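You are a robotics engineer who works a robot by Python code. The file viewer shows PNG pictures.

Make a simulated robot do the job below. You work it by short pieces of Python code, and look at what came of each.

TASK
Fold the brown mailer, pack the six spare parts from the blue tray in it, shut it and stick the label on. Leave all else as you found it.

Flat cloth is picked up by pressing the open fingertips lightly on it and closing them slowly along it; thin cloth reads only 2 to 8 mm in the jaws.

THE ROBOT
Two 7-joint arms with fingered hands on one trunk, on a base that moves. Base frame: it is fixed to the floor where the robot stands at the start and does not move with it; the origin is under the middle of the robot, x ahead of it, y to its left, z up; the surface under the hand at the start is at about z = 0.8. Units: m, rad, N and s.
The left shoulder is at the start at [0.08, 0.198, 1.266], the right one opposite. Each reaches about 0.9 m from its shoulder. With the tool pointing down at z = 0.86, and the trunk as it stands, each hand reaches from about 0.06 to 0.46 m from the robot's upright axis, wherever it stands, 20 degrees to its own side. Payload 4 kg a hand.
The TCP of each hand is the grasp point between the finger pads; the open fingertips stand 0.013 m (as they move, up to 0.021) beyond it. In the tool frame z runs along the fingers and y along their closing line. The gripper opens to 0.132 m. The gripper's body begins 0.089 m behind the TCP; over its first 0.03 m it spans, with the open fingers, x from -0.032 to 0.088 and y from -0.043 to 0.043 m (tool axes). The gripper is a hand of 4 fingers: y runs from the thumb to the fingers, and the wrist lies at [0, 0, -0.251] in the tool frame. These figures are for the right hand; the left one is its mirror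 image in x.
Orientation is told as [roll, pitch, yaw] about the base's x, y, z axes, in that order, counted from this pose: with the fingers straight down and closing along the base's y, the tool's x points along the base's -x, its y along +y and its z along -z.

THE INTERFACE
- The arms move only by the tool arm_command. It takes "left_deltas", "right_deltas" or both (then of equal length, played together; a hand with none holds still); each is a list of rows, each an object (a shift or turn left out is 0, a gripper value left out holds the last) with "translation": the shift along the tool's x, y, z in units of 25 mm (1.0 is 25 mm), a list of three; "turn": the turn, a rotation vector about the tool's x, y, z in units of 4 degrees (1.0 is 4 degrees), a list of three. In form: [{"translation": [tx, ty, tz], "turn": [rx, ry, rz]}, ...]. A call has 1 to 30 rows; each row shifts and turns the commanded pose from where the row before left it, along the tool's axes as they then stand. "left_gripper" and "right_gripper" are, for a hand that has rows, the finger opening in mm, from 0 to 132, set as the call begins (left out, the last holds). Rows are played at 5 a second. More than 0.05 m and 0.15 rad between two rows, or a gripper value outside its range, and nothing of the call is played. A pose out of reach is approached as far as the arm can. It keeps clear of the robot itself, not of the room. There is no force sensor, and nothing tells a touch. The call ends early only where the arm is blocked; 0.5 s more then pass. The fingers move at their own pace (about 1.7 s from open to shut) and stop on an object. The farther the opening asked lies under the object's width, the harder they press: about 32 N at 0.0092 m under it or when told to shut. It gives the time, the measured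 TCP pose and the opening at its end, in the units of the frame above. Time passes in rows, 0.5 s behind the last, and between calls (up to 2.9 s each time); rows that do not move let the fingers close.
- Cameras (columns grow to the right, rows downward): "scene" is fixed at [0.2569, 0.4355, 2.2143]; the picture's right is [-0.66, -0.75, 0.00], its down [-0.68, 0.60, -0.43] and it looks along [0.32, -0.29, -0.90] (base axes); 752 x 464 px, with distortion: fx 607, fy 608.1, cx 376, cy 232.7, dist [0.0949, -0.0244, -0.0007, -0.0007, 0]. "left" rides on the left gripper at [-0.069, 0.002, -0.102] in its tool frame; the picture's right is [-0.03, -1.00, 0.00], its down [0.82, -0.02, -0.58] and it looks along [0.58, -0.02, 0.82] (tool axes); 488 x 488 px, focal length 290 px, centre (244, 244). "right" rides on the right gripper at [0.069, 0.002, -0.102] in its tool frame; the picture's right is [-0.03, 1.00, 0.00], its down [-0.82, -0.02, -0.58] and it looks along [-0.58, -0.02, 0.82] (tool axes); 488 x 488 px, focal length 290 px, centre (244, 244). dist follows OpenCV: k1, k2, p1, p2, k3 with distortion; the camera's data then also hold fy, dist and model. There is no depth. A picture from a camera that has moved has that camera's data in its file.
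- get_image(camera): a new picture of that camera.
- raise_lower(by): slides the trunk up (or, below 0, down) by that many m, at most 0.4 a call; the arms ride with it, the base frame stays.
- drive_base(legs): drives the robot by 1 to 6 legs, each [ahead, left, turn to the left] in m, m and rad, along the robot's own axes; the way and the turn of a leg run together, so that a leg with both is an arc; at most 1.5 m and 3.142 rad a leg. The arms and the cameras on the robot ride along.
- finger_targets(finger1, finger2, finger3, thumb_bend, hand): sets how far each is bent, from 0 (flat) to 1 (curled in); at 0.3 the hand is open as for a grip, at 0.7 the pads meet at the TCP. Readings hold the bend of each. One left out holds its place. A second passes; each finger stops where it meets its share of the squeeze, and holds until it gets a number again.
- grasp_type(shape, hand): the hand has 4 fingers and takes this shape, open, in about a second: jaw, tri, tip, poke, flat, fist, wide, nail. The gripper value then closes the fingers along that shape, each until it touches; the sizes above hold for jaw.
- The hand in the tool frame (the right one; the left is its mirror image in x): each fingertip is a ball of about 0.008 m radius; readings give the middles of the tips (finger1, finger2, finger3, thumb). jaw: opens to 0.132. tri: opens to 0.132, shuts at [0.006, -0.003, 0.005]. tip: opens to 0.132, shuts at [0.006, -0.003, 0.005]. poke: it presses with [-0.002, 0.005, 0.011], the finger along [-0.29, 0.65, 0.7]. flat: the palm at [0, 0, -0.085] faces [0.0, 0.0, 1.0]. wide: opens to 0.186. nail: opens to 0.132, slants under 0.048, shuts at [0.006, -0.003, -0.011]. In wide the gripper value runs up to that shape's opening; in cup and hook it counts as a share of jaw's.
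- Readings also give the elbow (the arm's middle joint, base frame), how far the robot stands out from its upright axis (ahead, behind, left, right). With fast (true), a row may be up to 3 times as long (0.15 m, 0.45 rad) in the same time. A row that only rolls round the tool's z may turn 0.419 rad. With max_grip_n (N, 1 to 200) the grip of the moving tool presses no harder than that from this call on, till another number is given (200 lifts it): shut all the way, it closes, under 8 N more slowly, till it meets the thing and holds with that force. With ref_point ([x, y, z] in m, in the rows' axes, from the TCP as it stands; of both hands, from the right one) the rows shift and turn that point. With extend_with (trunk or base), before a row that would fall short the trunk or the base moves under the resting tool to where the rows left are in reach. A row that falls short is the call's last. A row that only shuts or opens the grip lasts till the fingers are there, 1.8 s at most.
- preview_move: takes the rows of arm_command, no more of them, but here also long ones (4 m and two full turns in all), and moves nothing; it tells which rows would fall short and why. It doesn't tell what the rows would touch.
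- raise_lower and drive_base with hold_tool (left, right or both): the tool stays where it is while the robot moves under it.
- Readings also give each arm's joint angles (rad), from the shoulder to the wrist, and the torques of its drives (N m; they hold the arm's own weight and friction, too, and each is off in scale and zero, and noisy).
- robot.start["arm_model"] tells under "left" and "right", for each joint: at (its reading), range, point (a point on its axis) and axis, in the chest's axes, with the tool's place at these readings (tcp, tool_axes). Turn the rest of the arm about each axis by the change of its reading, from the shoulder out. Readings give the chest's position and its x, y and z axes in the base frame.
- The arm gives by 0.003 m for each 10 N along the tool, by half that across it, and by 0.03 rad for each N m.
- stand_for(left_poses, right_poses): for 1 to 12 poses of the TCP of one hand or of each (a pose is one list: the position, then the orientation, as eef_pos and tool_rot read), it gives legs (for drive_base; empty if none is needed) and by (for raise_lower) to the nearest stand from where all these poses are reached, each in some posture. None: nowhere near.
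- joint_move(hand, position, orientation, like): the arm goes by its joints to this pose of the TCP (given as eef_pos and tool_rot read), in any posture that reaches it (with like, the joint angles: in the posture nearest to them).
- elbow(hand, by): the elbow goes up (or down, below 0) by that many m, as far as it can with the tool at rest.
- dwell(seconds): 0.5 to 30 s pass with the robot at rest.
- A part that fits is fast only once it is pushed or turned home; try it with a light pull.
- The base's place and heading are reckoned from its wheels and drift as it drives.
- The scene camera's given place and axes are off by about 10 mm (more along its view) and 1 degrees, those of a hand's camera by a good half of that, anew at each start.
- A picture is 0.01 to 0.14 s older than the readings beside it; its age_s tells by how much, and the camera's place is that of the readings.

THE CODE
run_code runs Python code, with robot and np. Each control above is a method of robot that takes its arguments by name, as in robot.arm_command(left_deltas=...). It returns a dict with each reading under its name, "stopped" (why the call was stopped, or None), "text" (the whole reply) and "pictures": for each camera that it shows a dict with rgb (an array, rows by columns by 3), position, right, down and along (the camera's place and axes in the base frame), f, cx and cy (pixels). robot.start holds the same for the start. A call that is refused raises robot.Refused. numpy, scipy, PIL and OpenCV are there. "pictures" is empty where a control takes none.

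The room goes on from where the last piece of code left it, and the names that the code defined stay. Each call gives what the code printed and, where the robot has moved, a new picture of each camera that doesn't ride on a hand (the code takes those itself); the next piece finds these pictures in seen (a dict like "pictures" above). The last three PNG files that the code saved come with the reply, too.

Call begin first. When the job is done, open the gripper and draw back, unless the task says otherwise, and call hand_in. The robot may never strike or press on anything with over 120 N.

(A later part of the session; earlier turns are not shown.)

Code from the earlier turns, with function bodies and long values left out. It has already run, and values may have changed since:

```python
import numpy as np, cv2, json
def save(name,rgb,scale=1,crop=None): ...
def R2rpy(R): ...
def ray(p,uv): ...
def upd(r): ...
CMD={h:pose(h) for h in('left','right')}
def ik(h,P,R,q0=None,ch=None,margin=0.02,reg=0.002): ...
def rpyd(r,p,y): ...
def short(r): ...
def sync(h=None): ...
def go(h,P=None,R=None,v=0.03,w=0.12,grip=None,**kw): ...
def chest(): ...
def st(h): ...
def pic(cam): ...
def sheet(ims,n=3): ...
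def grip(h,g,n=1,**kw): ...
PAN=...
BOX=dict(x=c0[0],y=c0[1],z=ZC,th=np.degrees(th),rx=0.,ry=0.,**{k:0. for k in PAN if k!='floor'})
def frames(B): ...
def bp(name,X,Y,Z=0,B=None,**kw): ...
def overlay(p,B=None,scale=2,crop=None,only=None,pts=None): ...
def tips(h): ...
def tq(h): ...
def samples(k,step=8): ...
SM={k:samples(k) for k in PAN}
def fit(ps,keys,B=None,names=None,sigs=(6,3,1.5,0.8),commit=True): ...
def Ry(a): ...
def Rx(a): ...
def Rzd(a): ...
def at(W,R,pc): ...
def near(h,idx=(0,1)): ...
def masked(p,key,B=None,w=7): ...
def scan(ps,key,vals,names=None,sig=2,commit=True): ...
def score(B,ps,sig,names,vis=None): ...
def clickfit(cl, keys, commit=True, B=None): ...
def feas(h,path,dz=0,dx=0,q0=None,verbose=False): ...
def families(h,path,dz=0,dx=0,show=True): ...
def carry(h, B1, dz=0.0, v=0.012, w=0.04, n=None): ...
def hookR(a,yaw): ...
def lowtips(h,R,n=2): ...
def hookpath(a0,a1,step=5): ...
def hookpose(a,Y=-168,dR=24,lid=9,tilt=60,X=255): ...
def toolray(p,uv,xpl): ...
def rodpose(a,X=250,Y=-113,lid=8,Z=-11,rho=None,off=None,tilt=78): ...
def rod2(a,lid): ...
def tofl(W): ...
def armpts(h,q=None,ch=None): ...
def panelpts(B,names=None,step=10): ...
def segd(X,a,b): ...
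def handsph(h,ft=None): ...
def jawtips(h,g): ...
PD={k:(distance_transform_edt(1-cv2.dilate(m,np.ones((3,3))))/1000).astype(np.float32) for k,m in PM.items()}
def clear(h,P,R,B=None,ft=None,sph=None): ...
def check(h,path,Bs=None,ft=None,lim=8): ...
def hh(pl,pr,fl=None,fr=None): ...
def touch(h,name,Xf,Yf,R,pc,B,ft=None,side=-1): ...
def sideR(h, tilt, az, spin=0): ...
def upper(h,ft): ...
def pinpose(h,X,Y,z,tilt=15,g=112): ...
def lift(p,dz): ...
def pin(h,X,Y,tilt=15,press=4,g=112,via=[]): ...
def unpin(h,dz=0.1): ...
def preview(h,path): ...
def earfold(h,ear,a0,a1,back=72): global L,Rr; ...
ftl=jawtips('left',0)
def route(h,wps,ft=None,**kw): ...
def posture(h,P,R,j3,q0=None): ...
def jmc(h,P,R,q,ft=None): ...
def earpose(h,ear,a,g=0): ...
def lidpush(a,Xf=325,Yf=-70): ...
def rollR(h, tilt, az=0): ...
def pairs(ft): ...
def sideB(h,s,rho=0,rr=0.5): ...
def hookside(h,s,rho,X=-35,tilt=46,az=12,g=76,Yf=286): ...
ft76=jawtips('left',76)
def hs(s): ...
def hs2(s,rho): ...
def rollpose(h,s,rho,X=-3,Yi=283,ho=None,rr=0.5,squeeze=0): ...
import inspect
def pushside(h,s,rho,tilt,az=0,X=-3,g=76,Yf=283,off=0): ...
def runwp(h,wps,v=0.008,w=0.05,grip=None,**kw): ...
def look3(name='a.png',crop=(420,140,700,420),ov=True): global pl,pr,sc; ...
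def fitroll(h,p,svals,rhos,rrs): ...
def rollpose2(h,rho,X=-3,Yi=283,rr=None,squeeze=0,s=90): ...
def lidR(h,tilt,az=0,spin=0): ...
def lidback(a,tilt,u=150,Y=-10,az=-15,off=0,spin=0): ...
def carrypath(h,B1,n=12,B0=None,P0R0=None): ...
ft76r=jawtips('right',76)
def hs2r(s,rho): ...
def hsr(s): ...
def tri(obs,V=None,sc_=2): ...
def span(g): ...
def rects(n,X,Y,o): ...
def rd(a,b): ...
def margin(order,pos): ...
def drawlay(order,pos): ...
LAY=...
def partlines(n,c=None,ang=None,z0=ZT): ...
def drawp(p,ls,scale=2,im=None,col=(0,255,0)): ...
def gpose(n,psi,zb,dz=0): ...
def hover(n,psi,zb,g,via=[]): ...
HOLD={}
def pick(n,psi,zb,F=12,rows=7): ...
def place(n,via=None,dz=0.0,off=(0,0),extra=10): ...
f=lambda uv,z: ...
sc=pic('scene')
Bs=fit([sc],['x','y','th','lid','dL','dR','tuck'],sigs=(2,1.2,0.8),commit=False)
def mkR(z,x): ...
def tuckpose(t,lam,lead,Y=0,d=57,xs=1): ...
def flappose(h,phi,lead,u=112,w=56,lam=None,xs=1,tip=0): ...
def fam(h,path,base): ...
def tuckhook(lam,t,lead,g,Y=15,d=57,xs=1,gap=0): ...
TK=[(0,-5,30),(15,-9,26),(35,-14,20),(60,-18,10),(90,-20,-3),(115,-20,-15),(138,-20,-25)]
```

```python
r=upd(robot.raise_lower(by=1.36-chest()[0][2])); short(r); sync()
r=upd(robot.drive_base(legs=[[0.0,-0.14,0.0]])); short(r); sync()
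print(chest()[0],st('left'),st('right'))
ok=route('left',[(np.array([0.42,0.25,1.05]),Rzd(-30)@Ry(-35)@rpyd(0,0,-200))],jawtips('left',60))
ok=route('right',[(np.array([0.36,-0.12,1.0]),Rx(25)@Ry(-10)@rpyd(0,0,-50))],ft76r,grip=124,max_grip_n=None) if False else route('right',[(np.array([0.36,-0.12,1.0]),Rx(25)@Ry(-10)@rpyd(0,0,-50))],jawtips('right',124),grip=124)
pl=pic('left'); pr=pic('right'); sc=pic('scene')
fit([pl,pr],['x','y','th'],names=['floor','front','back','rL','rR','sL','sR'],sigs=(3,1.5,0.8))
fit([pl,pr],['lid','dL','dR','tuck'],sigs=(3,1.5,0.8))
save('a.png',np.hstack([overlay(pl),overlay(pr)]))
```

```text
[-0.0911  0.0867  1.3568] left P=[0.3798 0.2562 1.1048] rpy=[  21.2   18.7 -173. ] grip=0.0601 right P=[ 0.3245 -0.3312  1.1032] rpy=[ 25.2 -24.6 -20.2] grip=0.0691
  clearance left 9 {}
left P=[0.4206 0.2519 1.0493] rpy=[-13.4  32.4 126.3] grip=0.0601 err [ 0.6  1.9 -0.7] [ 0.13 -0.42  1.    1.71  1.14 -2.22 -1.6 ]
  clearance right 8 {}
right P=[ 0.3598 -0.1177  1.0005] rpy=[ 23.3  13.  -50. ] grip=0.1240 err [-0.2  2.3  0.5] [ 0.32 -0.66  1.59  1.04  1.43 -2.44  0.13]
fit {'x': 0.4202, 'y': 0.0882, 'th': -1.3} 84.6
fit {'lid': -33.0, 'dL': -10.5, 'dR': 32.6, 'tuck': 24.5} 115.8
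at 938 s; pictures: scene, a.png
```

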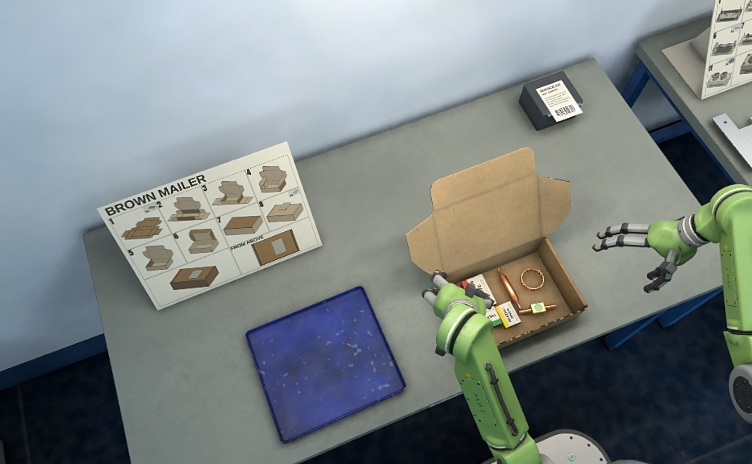

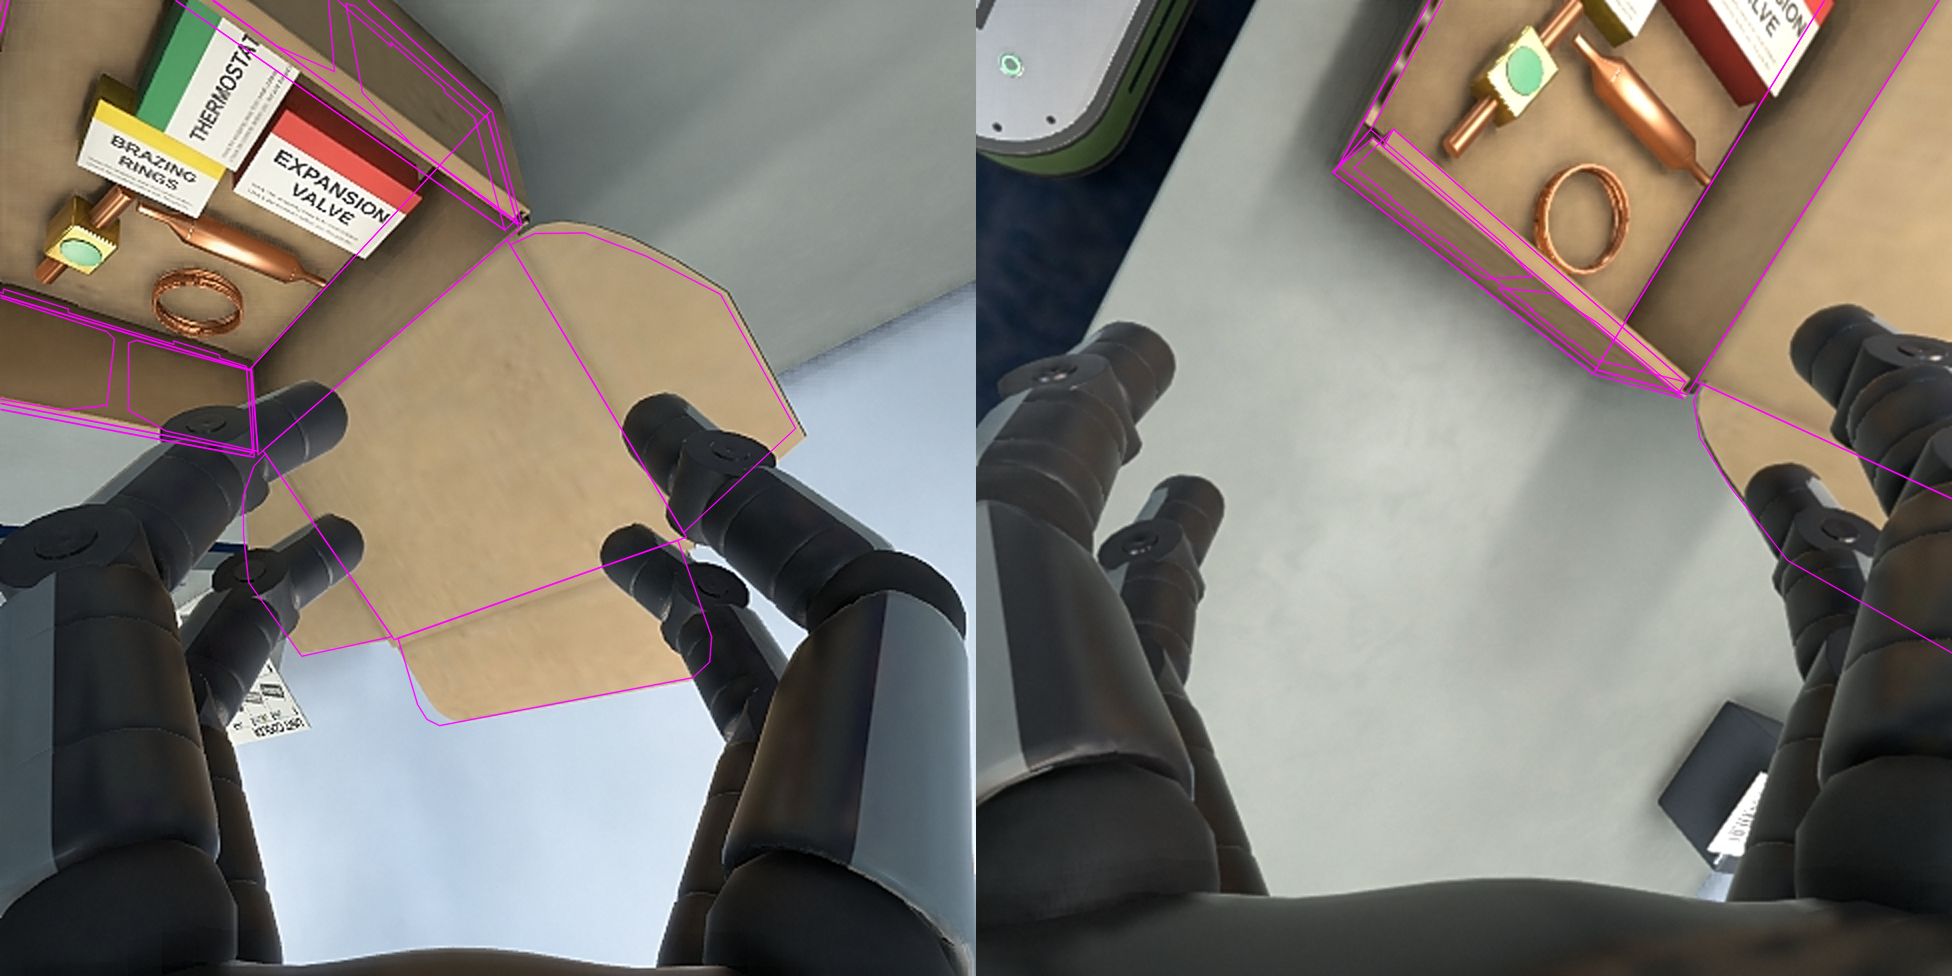

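```python
BOX.update(lid=-33,dL=2,dR=32,tuck=0)
LV=[pl]
for P,R in [((0.43,0.16,1.12),Ry(-50)@rpyd(0,0,-180)),((0.47,0.08,1.14),Ry(-45)@rpyd(0,0,-270)),((0.47,0.2,1.14),Ry(-45)@rpyd(0,0,-270))]:
    ok=route('left',[(np.array(P),R)],jawtips('left',100),grip=100)
    if ok: LV.append(pic('left'))
save('a.png',sheet([overlay(p,only=['lid','dL','dR','tuck','back']) for p in LV[1:3]],2))
save('b.png',overlay(LV[3],only=['lid','dL','dR','tuck','back']))
```

```text
clearance left 8 {}
left P=[0.4284 0.1614 1.1213] rpy=[   0.4   50.  -179.7] grip=0.0966 err [-1.6  1.4  1.3] [-0.46 -0.52  1.11  1.8   0.26 -1.91 -0.64]
  clearance left 14 {}
left P=[0.4713 0.079  1.1393] rpy=[-45.   -0.4  90. ] grip=0.0966 err [ 1.3 -1.  -0.7] [-0.6  -0.15  1.1   1.44  0.28 -2.08 -2.04]
  clearance left 5 {}
left P=[0.4707 0.2009 1.1378] rpy=[-45.2   0.   89.8] grip=0.0966 err [ 0.7  0.9 -2.2] [-0.27 -0.35  1.15  1.63  0.5  -2.05 -2.28]
at 945 s; pictures: scene, a.png, b.png
```

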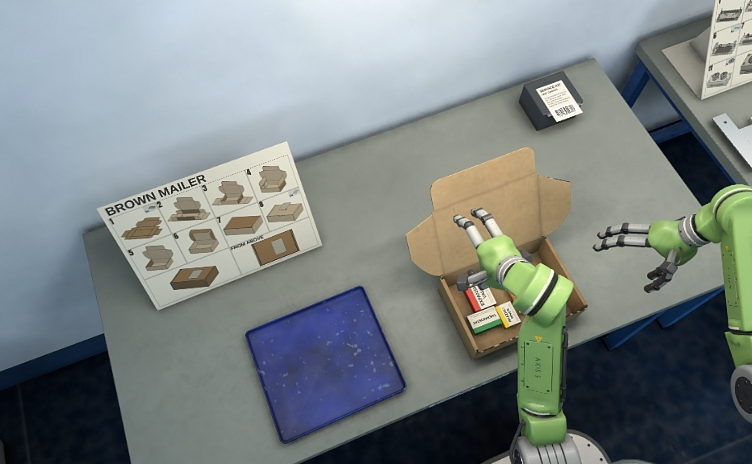

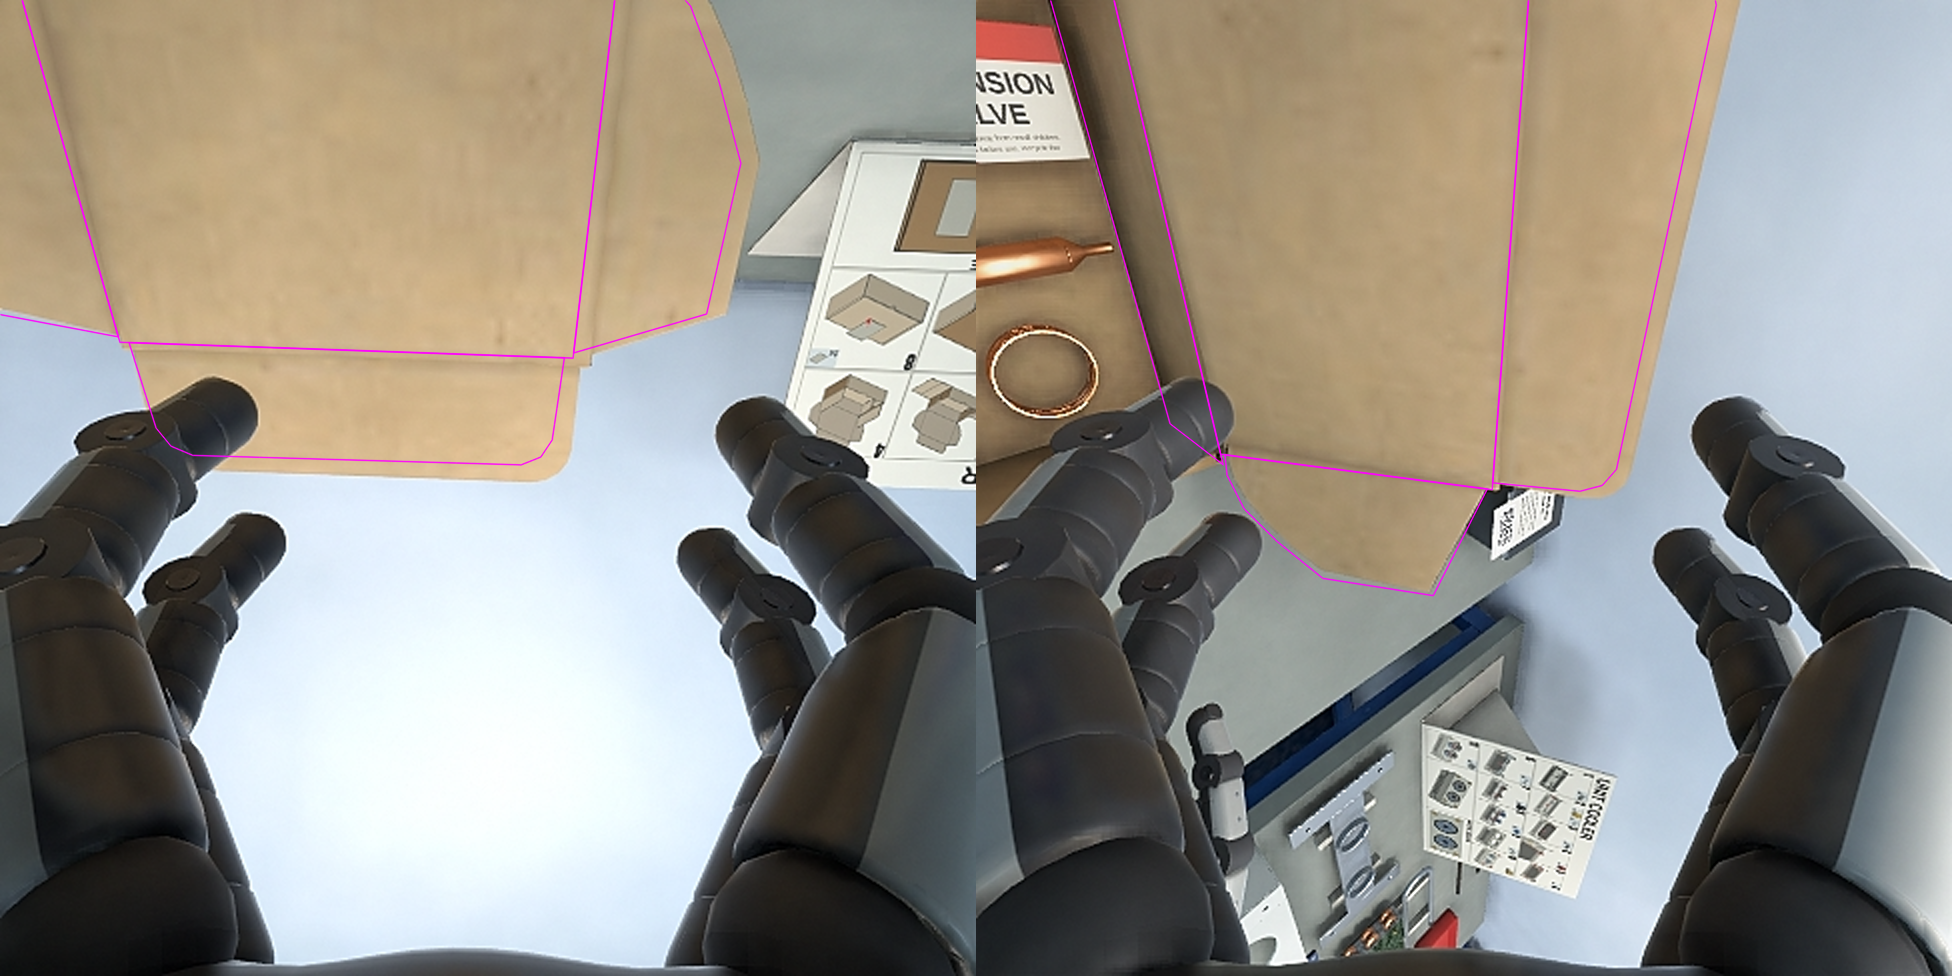

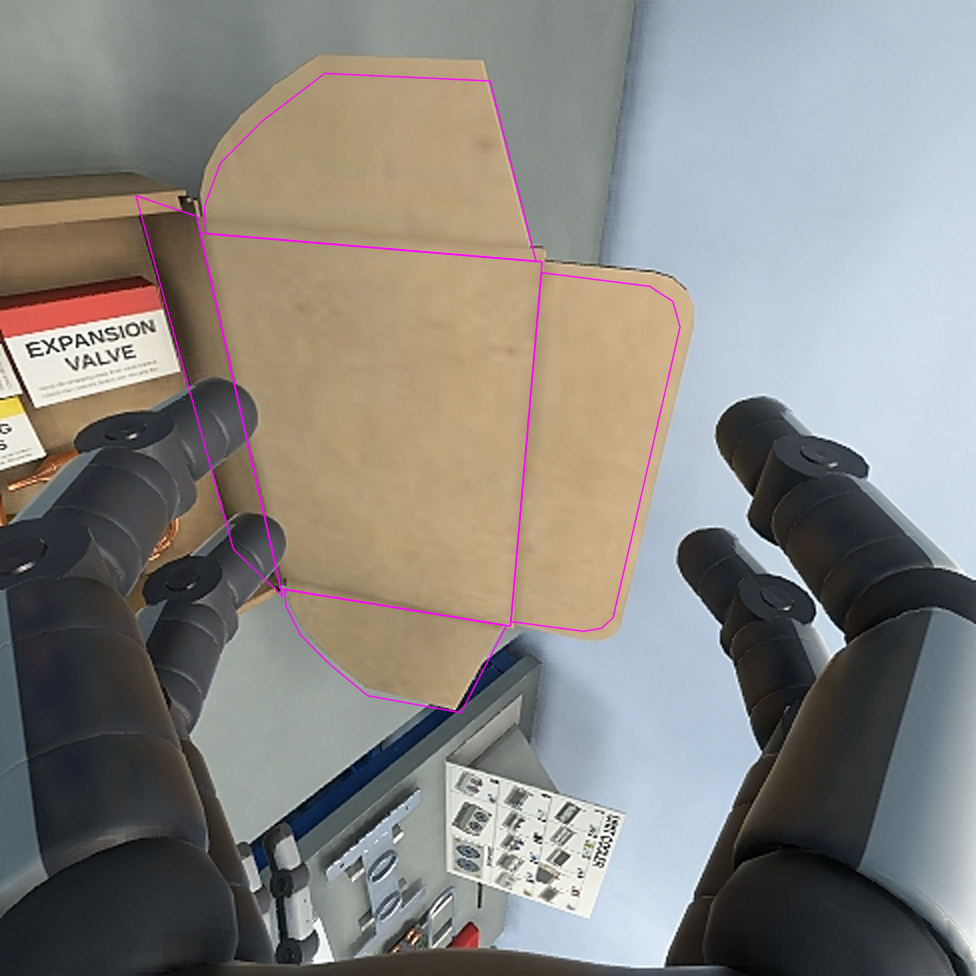

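```python
OB2={'lidFL':{1:(591,366),3:(544,248)},'lidFR':{1:(122,348),2:(523,490),3:(513,628),0:(394,646)},'dLf':{1:(725,314),3:(483,61),0:(805,435)},'dLr':{1:(759,160),3:(318,55),0:(726,290)},'dRf':{2:(456,592),3:(457,709),0:(303,657)},'dRr':{2:(345,571),3:(367,689)}}
Rk,t=frames(BOX)['lid']
for k,o in OB2.items():
    X,e=tri(o,LV); print(k,tofl(X).round(1),'lid coords',((X-t)@Rk*1000).round(1),e)
def onpanel(p,uv,name,B=None,sc_=2):
    Rk,t=frames(B or BOX)[name]; d=ray(p,(np.atleast_2d(uv)+0.5)/sc_-0.5); s=((t-p['position'])@Rk[:,2])/(d@Rk[:,2]); return ((p['position']+d*s[:,None]-t)@Rk*1000).round(1)
print('tuck top',onpanel(LV[1],[(300,474),(500,480)],'lid'),onpanel(LV[2],[(735,20),(660,440)],'lid'),onpanel(LV[3],[(690,335),(630,595)],'lid'),onpanel(LV[0],[(470,716),(680,680)],'lid'))
print('tuck side',onpanel(LV[1],[(579,370),(573,440),(133,352)],'lid'),onpanel(LV[3],[(548,262),(650,271),(520,626),(590,638)],'lid'))
print('hinge',onpanel(LV[3],[(205,222),(287,590)],'lid'))
```

```text
lidFL [[188.4 135.6 231.1]] lid coords [349.1 135.6  11.1] [0.6 0.7]
lidFR [[ 195.4 -124.5  228.8]] lid coords [ 351.3 -124.5    4.1] [2.  2.6 1.  1.3]
dLf [[170.2 202.9 205.8]] lid coords [318.  202.9  11.5] [1.3 2.1 2.5]
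dLr [[132.8 202.8 145.4]] lid coords [247.1 202.8   7.5] [2.4 2.3 2. ]
dRf [[ 146.8 -178.5  224.1]] lid coords [ 319.6 -178.5   41.2] [2.  2.4 0.8]
dRr [[ 110.6 -183.1  160.5]] lid coords [ 246.7 -183.1   34.3] [0.6 0.5]
tuck top [[429.5 -37.3  -0. ]
 [429.7  89.6  -0. ]] [[417.4  97.6  -0. ]
 [425.2 -82.2  -0. ]] [[423.8  98.4   0. ]
 [425.8 -79.    0. ]] [[ 429.4 -103.1   -0. ]
 [ 432.6   77.    -0. ]]
tuck side [[ 355.2  131.6    0. ]
 [ 399.9  133.2   -0. ]
 [ 353.6 -121.     0. ]] [[ 351.   126.9    0. ]
 [ 399.   126.8    0. ]
 [ 355.3 -125.5   -0. ]
 [ 405.8 -126.1   -0. ]]
hinge [[ 174.4  132.4   -0. ]
 [ 175.3 -127.6    0. ]]
at 945 s; pictures: none, as the robot has not moved
```

```python
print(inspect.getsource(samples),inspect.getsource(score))
old=PD['lid'].copy()
fl=[(173,130),(176,145),(188,163),(212,182),(247,200),(319,200),(346,130)]
PAN['lid']=('back',(170,0),(0,-1),[(170,-130),(350,-130),(350,130),(170,130)])
PAN['dL']=('lid',(0,130),(1,0),fl); PAN['dR']=('lid',(0,-130),(-1,0),[(x,-y) for x,y in fl])
PAN['tuck']=('lid',(350,0),(0,-1),[(350,-125),(402,-125),(414,-119),(420,-106),(420,106),(414,119),(402,125),(350,125)])
def mkPD(k):
    m=np.ones((620,640),np.uint8); cv2.fillPoly(m,[np.array([(y+320,x+180) for x,y in PAN[k][3]],np.int32)],0); return cv2.distanceTransform(m,cv2.DIST_L2,5)/1000
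for k in('lid','dL','dR','tuck'): PD[k]=mkPD(k)
print(old.shape,np.abs(old-PD['lid']).max())
```

```text
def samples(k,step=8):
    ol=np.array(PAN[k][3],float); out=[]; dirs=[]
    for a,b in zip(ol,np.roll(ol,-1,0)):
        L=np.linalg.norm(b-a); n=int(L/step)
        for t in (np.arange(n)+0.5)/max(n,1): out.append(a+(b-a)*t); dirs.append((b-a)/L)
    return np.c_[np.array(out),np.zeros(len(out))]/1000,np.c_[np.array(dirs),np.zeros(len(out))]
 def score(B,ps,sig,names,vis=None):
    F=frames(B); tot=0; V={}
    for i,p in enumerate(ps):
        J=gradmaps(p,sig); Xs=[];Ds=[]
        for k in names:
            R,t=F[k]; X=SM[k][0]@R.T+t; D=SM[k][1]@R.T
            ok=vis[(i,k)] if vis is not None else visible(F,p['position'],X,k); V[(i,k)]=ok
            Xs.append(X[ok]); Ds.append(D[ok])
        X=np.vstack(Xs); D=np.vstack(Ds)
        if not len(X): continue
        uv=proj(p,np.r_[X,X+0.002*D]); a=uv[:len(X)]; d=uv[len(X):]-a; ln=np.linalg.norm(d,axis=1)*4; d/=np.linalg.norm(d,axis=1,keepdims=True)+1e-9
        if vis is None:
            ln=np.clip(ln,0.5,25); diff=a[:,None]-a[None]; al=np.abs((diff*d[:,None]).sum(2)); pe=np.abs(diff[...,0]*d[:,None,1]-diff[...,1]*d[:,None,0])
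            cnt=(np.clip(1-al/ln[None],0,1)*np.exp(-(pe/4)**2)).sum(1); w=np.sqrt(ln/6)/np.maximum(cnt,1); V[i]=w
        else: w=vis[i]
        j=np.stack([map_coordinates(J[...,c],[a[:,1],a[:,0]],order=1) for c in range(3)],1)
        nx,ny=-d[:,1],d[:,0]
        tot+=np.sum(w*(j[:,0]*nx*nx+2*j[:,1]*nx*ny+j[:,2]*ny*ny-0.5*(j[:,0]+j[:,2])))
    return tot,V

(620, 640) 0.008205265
at 945 s; pictures: none, as the robot has not moved
```

```python
for k in('lid','dL','dR','tuck'): SM[k]=samples(k)
BOX.update(y=BOX['y']+0.004,th=-0.8,lid=-31,dL=3,dR=31,tuck=0)
fit(LV+[pr],['x','y','th','lid','dL','dR','tuck'],sigs=(1.5,0.8))
save('a.png',np.hstack([overlay(LV[3]),overlay(pr)]))
ftpr=jawtips('right',124)
ok=route('right',[pinpose('right',-1,-70,105,15,124),pinpose('right',-1,-70,40,15,124)],ftpr)
pr=pic('right'); t=tips('right'); t[:,2]-=0.032
save('b.png',drawp(pr,[t[i]+0.008*np.c_[np.cos(np.linspace(0,6.3,17)),np.sin(np.linspace(0,6.3,17)),np.zeros(17)] for i in range(4)],im=overlay(pr,only=['floor'])))
```

```text
fit {'x': 0.4228, 'y': 0.0883, 'th': -0.2, 'lid': -31.0, 'dL': 4.4, 'dR': 28.3, 'tuck': 6.7} 265.9
  clearance right 10 {}
right P=[0.4235 0.0374 0.8522] rpy=[  0.2  15.1 -89.9] grip=0.1240 err [1.9 2.9 0.7] [-0.19 -0.15  1.14  0.62  0.86 -1.88  0.78]
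at 947 s; pictures: scene, a.png, b.png
```

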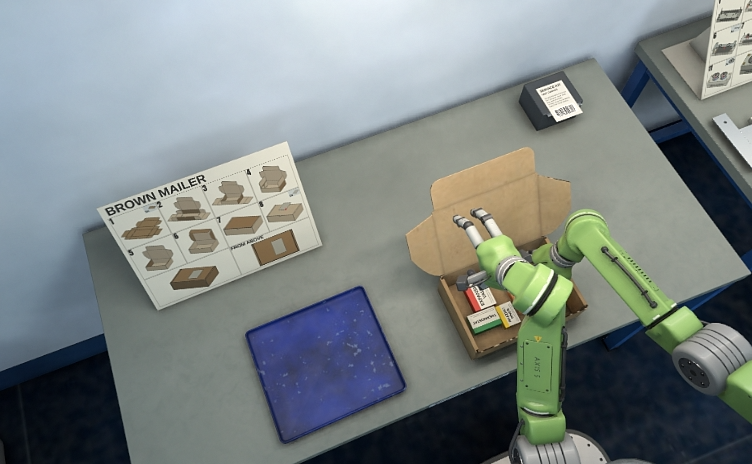

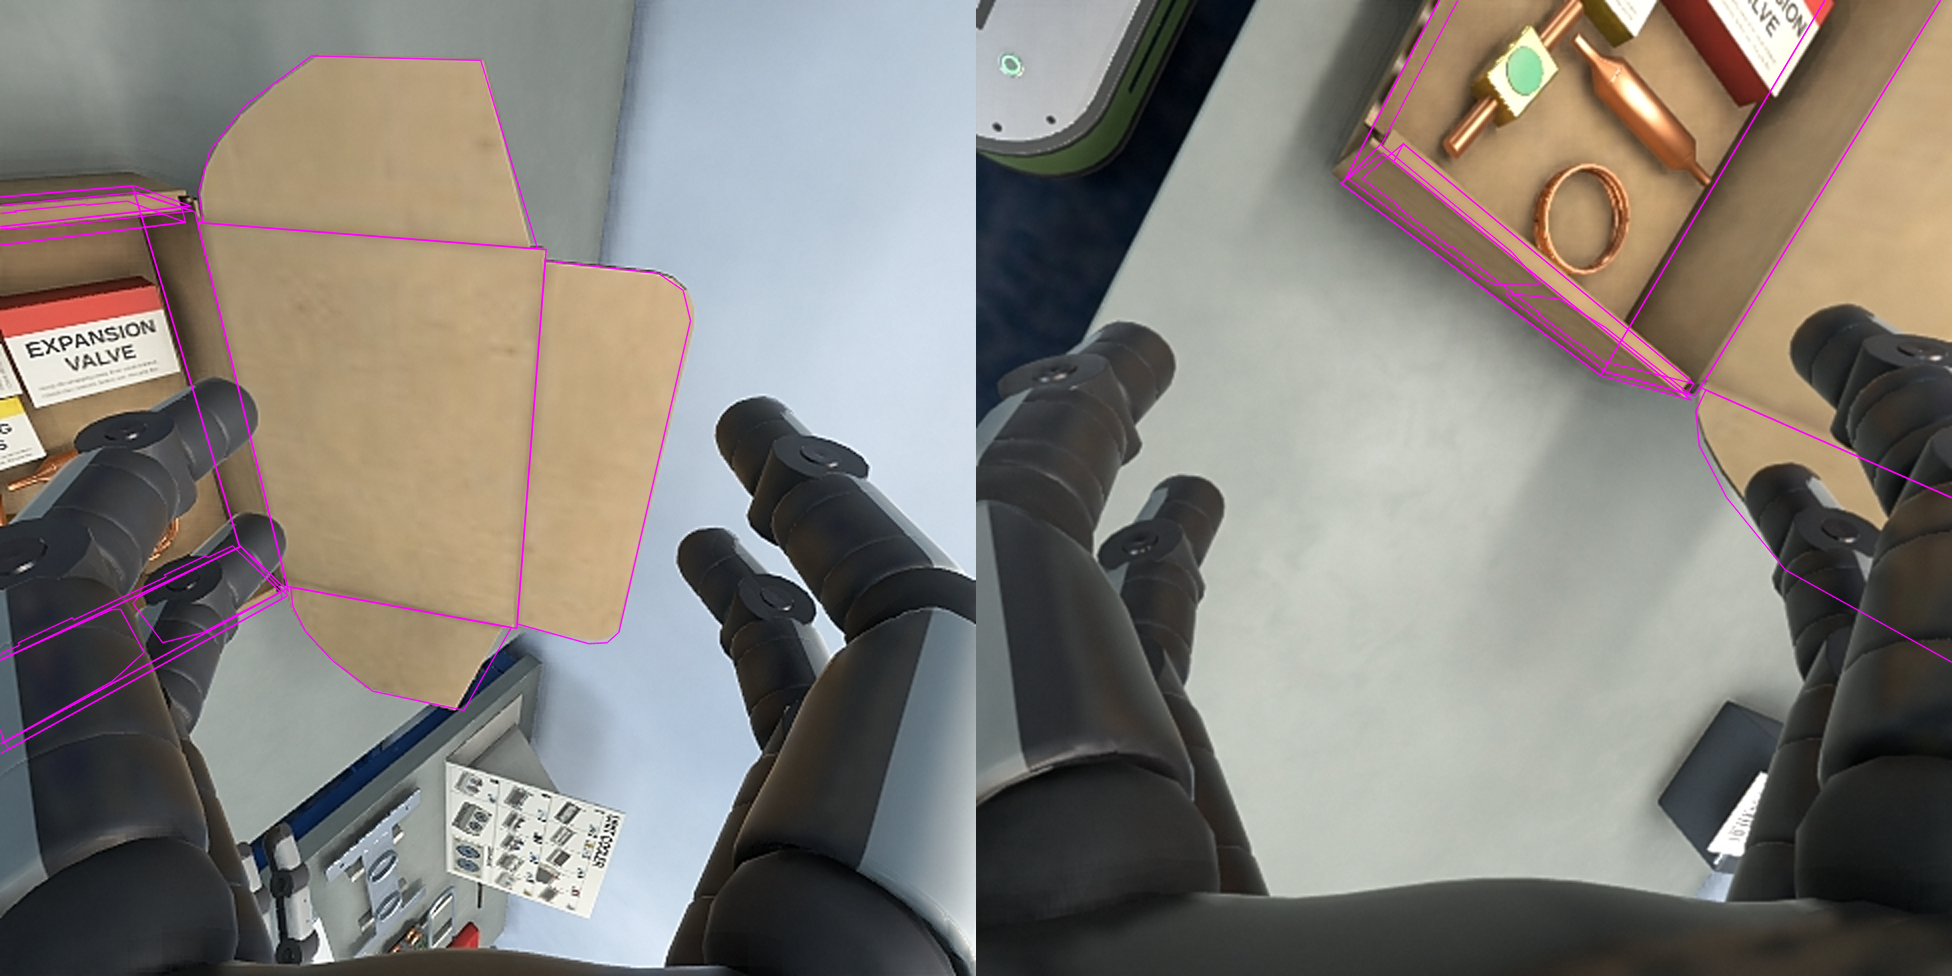

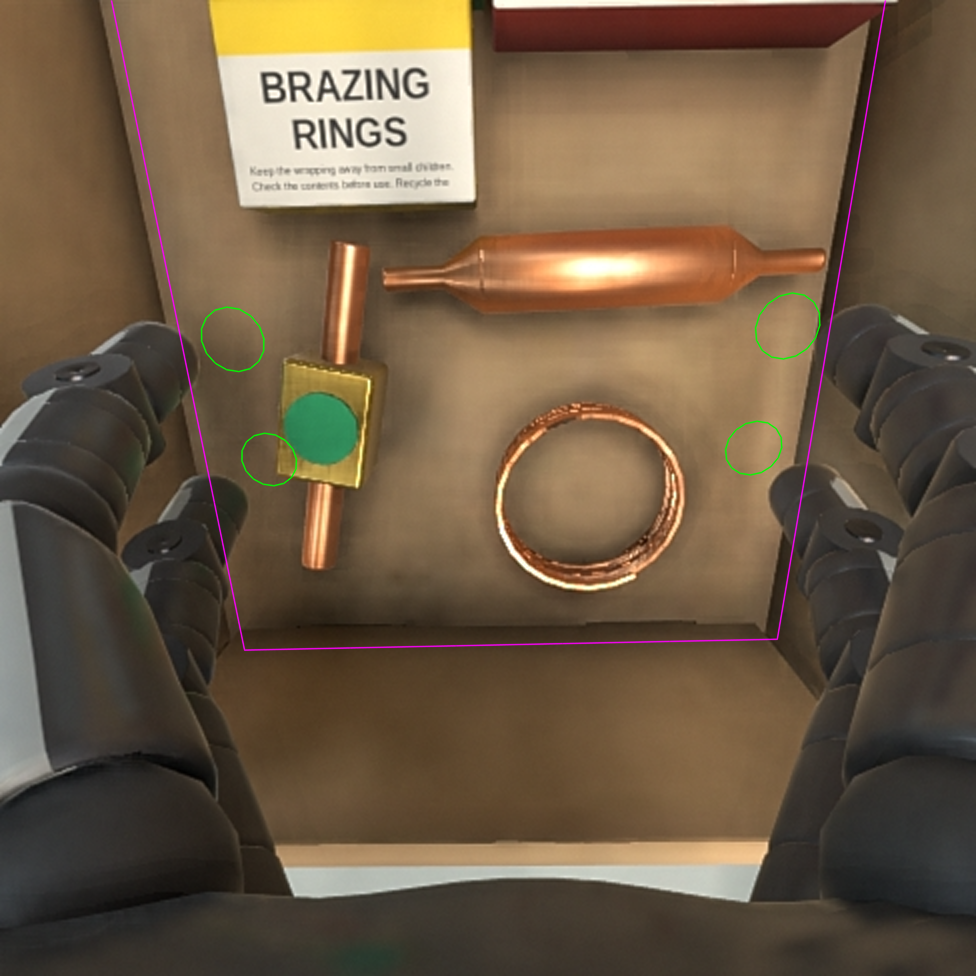

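```python
t0r=tq('right')
go('right',*pinpose('right',-4.5,-70,18,15,124),v=0.008); t0r=tq('right')
go('right',*pinpose('right',-4.5,-70,1,15,124),v=0.005); print(tq('right')-t0r)
BOX.update(tuck=3,dL=3,dR=29)
def tuckpose(t,lam,lead,Y=15,d=57,xs=-1):
    B={**BOX,'lid':lam,'tuck':t}; W=bp('tuck',350+d,Y,-1.5,B=B)
    Rk=frames({**B,'tuck':t+lead})['tuck'][0]; R=mkR(-Rk[:,0],xs*Rk[:,1]); return W-R@[0,0,0.004],R
def tuckhook(lam,t,lead,g,Y=15,d=57,xs=-1,gap=0):
    B={**BOX,'lid':lam,'tuck':t}; _,R=tuckpose(t,lam,lead,Y,d,xs); ft=jawtips('left',g); n=frames(B)['tuck'][0][:,2]
    far=min(pairs(ft),key=lambda q:(R@q)@n)
    return at(bp('tuck',350+d,Y,-11-gap,B=B),R,far),R
ft50=jawtips('left',50)
h0=tuckhook(-31,3,50,50,gap=12); ut=frames(BOX)['tuck'][0][:,0]
pre=(h0[0]+ut*0.035,h0[1]); pre2=(pre[0]+[-0.06,0,0.02],h0[1])
print(h0[0],pre[0])
grip('left',50,4,max_grip_n=200)
ok=route('left',[pre2,pre,h0],ft50,v=0.02)
pl=pic('left'); save('a.png',overlay(pl,only=['lid','dL','dR','tuck']))
```

```text
right P=[0.418  0.035  0.8294] rpy=[  0.2  15.  -89.9] grip=0.1240 err [-0.   0.6 -0.1]
right P=[0.4197 0.0356 0.8202] rpy=[  0.5  14.8 -90. ] grip=0.1235 err [1.7 1.2 7.7]
[-0.45 -3.85 -6.73 -3.81 -0.69 -0.08 -0.06]
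[0.6313 0.1027 1.0622] [0.6487 0.1027 1.0925]
  clearance left 14 {'tuck': (4, 'dist3', 13)}
left P=[0.6299 0.1014 1.0647] rpy=[-20.1   0.1  90. ] grip=0.0501 err [-1.3 -1.3  2.5] [-0.32  0.73  0.62  0.55  0.51 -1.92 -2.22]
at 956 s; pictures: scene, a.png
```

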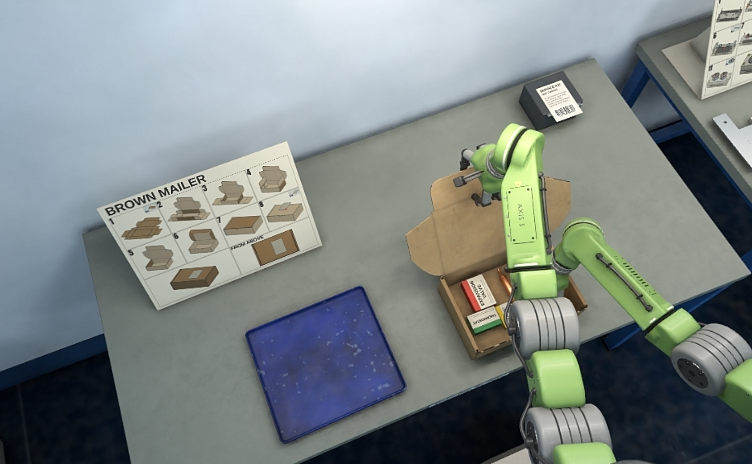

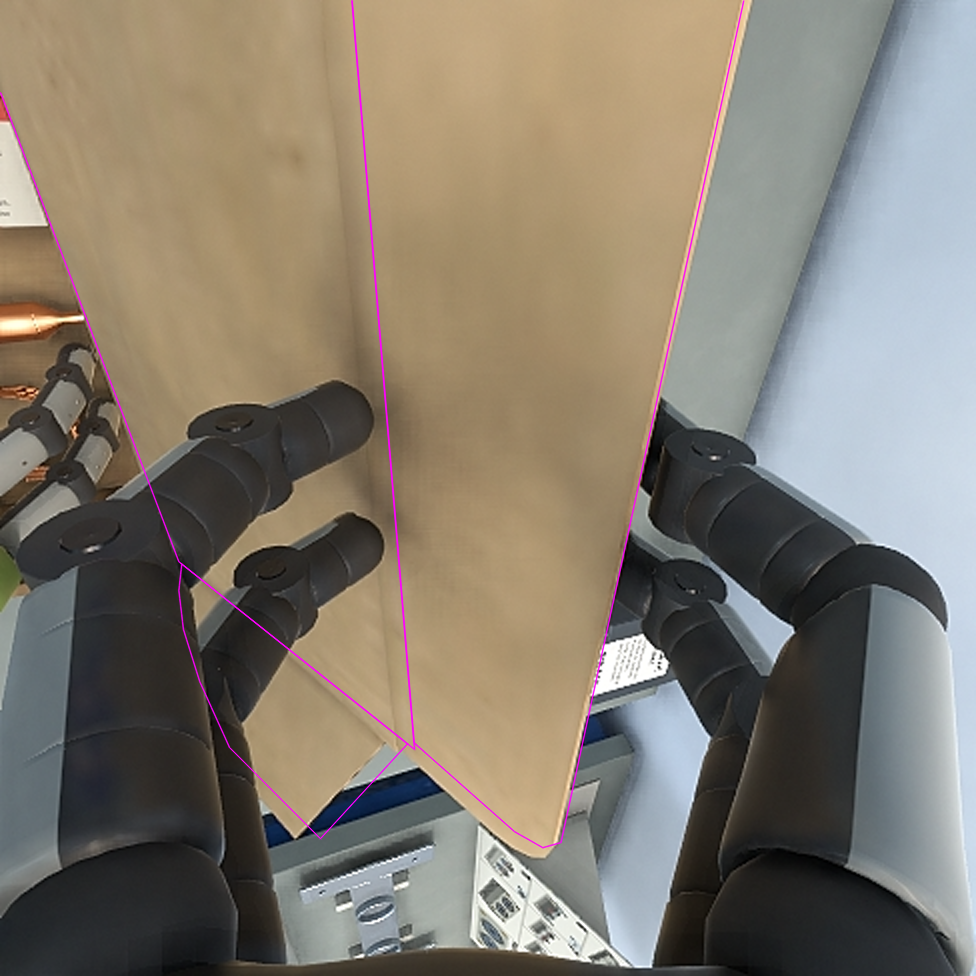

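```python
fit(LV+[pl],['x','lid','dL','dR','tuck'],names=['lid','dL','dR','tuck'],sigs=(1.5,0.8),commit=False)
seq=[tuckhook(-31,3,50,50,gap=4)]+[tuckhook(a,t,l,50) for a,t,l in [(-26,4,45),(-20,6,39),(-14,8,33),(-8,10,27)]]
runwp('left',seq,v=0.01)
BOX.update(lid=-8,tuck=10); pl=pic('left'); sc=pic('scene')
fit([pl],['lid','tuck'],names=['lid','dR','tuck'],sigs=(4,2,1))
save('a.png',overlay(pl,only=['lid','dL','dR','tuck'])); print((tips('left')-frames(BOX)['tuck'][1])@frames(BOX)['tuck'][0]*1000)
```

```text
fit {'x': 0.4232, 'lid': -29.5, 'dL': 2.3, 'dR': 24.5, 'tuck': 0.0} 196.0
left P=[0.5306 0.1032 1.1045] rpy=[-26.9   0.1  89.9] grip=0.0494 err [2.5 0.2 0.8] [-0.4   0.15  1.12  0.94  0.6  -2.2  -2.03] [ 0.31 19.58 11.46  5.59 -0.09  0.12 -0.05]
fit {'lid': -5.1, 'tuck': -2.0} 38.8
[[371.1091  33.6488  38.8685]
 [370.5849  -3.0533  40.0082]
 [408.9712  -3.0289 -12.5705]
 [409.2902  33.272  -12.7475]]
at 959 s; pictures: scene, a.png
```

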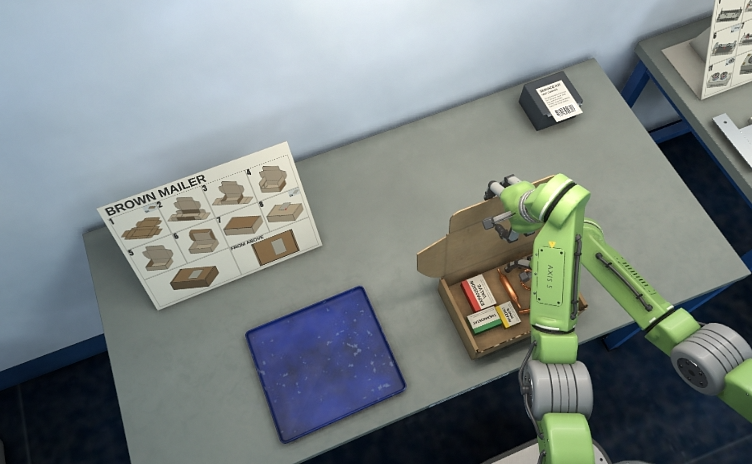

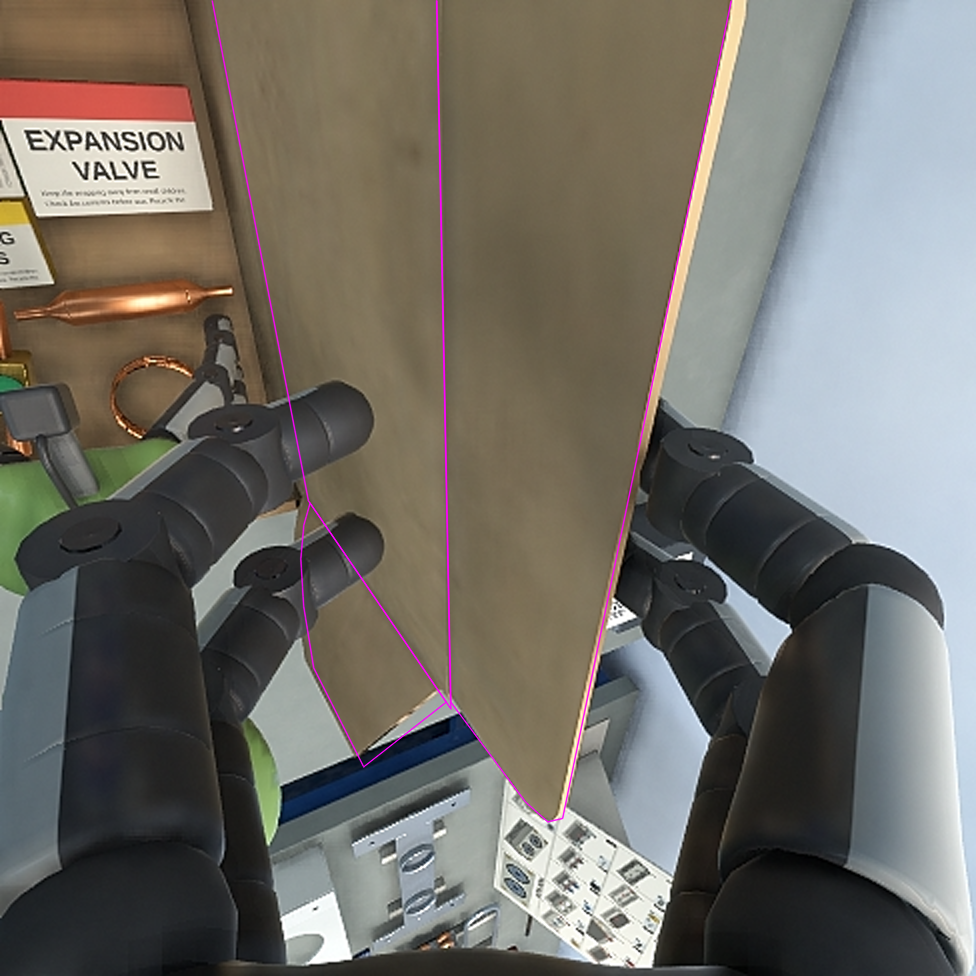

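```python
BOX.update(lid=-7,tuck=6)
for g in (38,26,14):
    runwp('left',[tuckhook(-8,10,26,g,d=58)],grip=g,v=0.004)
runwp('left',[tuckhook(-8,10,25,4,d=59)]*5,grip=0,v=0.004,max_grip_n=25)
pl=pic('left'); save('a.png',overlay(pl,only=['lid','dL','dR','tuck'])); print((tips('left')-frames(BOX)['tuck'][1])@frames(BOX)['tuck'][0]*1000)
print((CMD['left'][0]-tuckpose(10,-8,25,d=55)[0])*1000)
```

```text
left P=[0.5345 0.1025 1.1096] rpy=[-26.   -0.1  90. ] grip=0.0270 err [ 1.2 -0.5  1.7] [-0.39  0.19  1.12  0.9   0.62 -2.22 -2.02] [ 0.21 18.85 10.9   4.86  0.12 -0.01 -0.04]
left P=[0.5388 0.1037 1.11  ] rpy=[-26.   -0.1  90. ] grip=0.0214 err [ 0.1  0.7 -0.5] [-0.39  0.22  1.1   0.88  0.61 -2.22 -2.03] [ 0.3  22.59 12.69  6.32 -0.19  0.24 -0.02]
left P=[0.5443 0.1035 1.1171] rpy=[-26.1   0.1  89.9] grip=0.0169 err [0.2 0.5 4. ] [-0.38  0.25  1.09  0.86  0.61 -2.21 -2.04] [ 0.18 20.55 12.08  5.82 -0.12  0.08 -0.07]
left P=[0.5478 0.1033 1.1164] rpy=[-24.3   0.1  89.8] grip=0.0040 err [-0.8  0.3 -0.1] [-0.38  0.29  1.08  0.81  0.64 -2.23 -2.03] [ 0.84 27.93 15.32  8.24 -0.36  0.62  0.  ]
[[402.1519  33.1041   4.1813]
 [401.6063  -2.9964   4.216 ]
 [408.3503  -3.4887  -9.0711]
 [408.9405  33.8119  -9.1946]]
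[ 0.0143 -0.      0.6801]
at 964 s; pictures: scene, a.png
```

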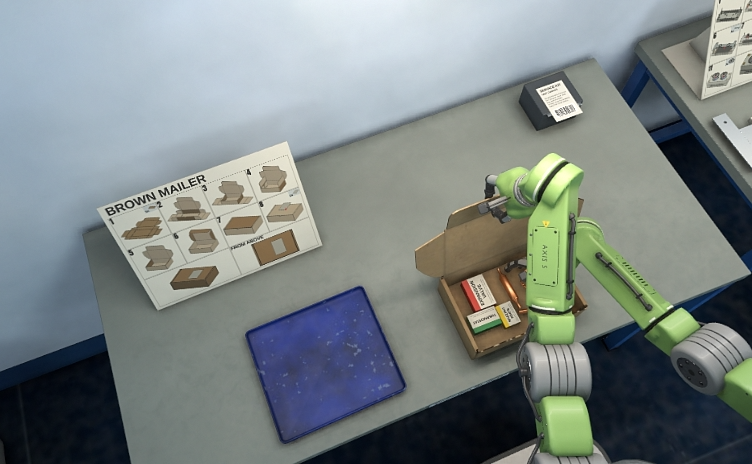

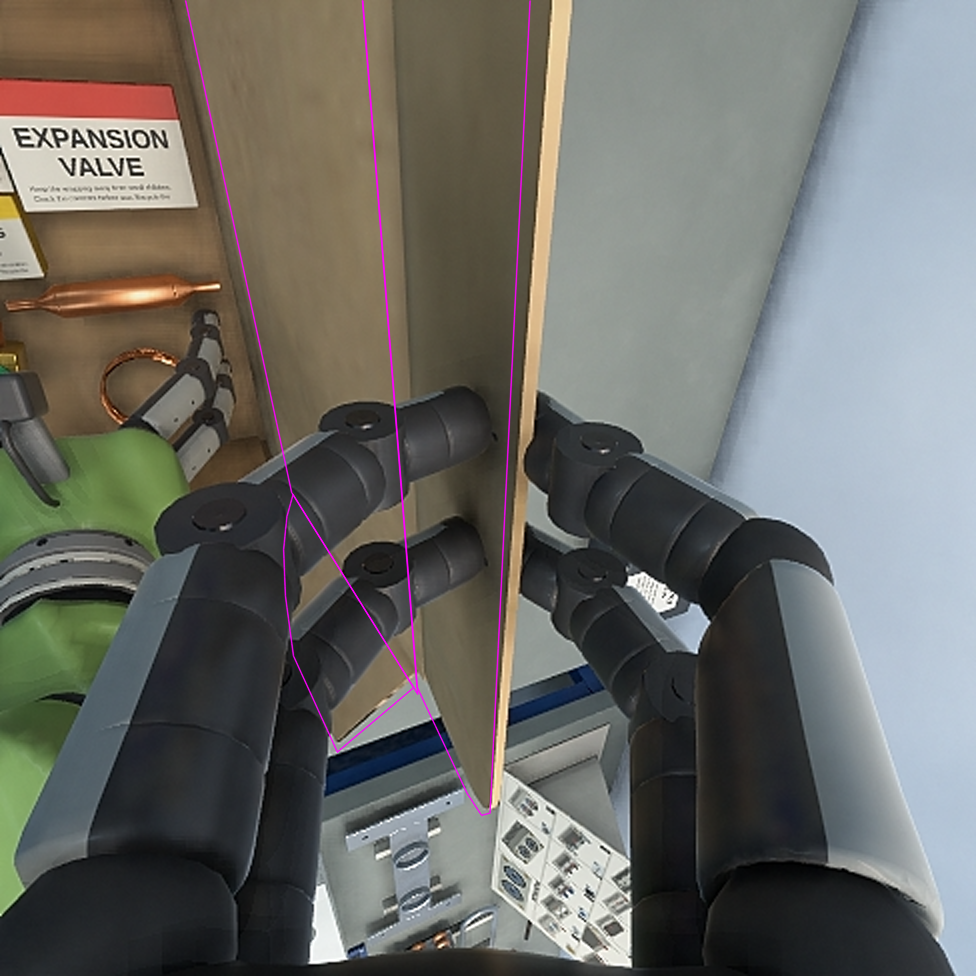

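```python
TK=[(18,-10,23),(27,-12,21),(36,-14,19),(48,-16,14),(60,-18,10)]
seq=[tuckpose(t,l,ld,d=54) for t,l,ld in TK]
allp=seq+[tuckpose(t,l,ld,d=54) for t,l,ld in [(90,-20,-3),(115,-20,-15),(138,-20,-25)]]
print(preview('left',allp),[hh(p,CMD['right'],ftl,None) for p in allp[3:]])
runwp('left',seq[:3],v=0.004,w=0.04); runwp('left',seq[3:],v=0.005,w=0.05)
BOX.update(lid=-18,tuck=60); pl=pic('left'); pr=pic('right'); print(tq('right')-t0r)
save('a.png',np.hstack([overlay(pl,only=['lid','dL','dR','tuck']),overlay(pr,only=['floor'])]))
```

```text
True [(81, 'prox1', 'wrist'), (74, 'body', 'wrist'), (45, 'block', 'wrist'), (27, 'block', 'wrist'), (18, 'body', 'cam')]
left P=[0.5472 0.1029 1.1093] rpy=[-38.4   0.   89.7] grip=0.0040 err [-0.3 -0.   2. ] [-0.42  0.07  1.04  1.12  0.38 -1.96 -2.17] [ 1.64 18.08 12.12  5.67 -0.39  0.27  0.02]
left P=[0.5425 0.1034 1.0997] rpy=[-50.    0.2  89.7] grip=0.0043 err [0.  0.4 5.7] [-0.46 -0.09  0.97  1.32  0.15 -1.67 -2.26] [ 1.66 11.19  8.64  4.24 -0.57 -0.37 -0.07]
[ 0.03 -5.18 -6.88 -3.82 -1.01 -0.24 -0.07]
at 968 s; pictures: scene, a.png
```

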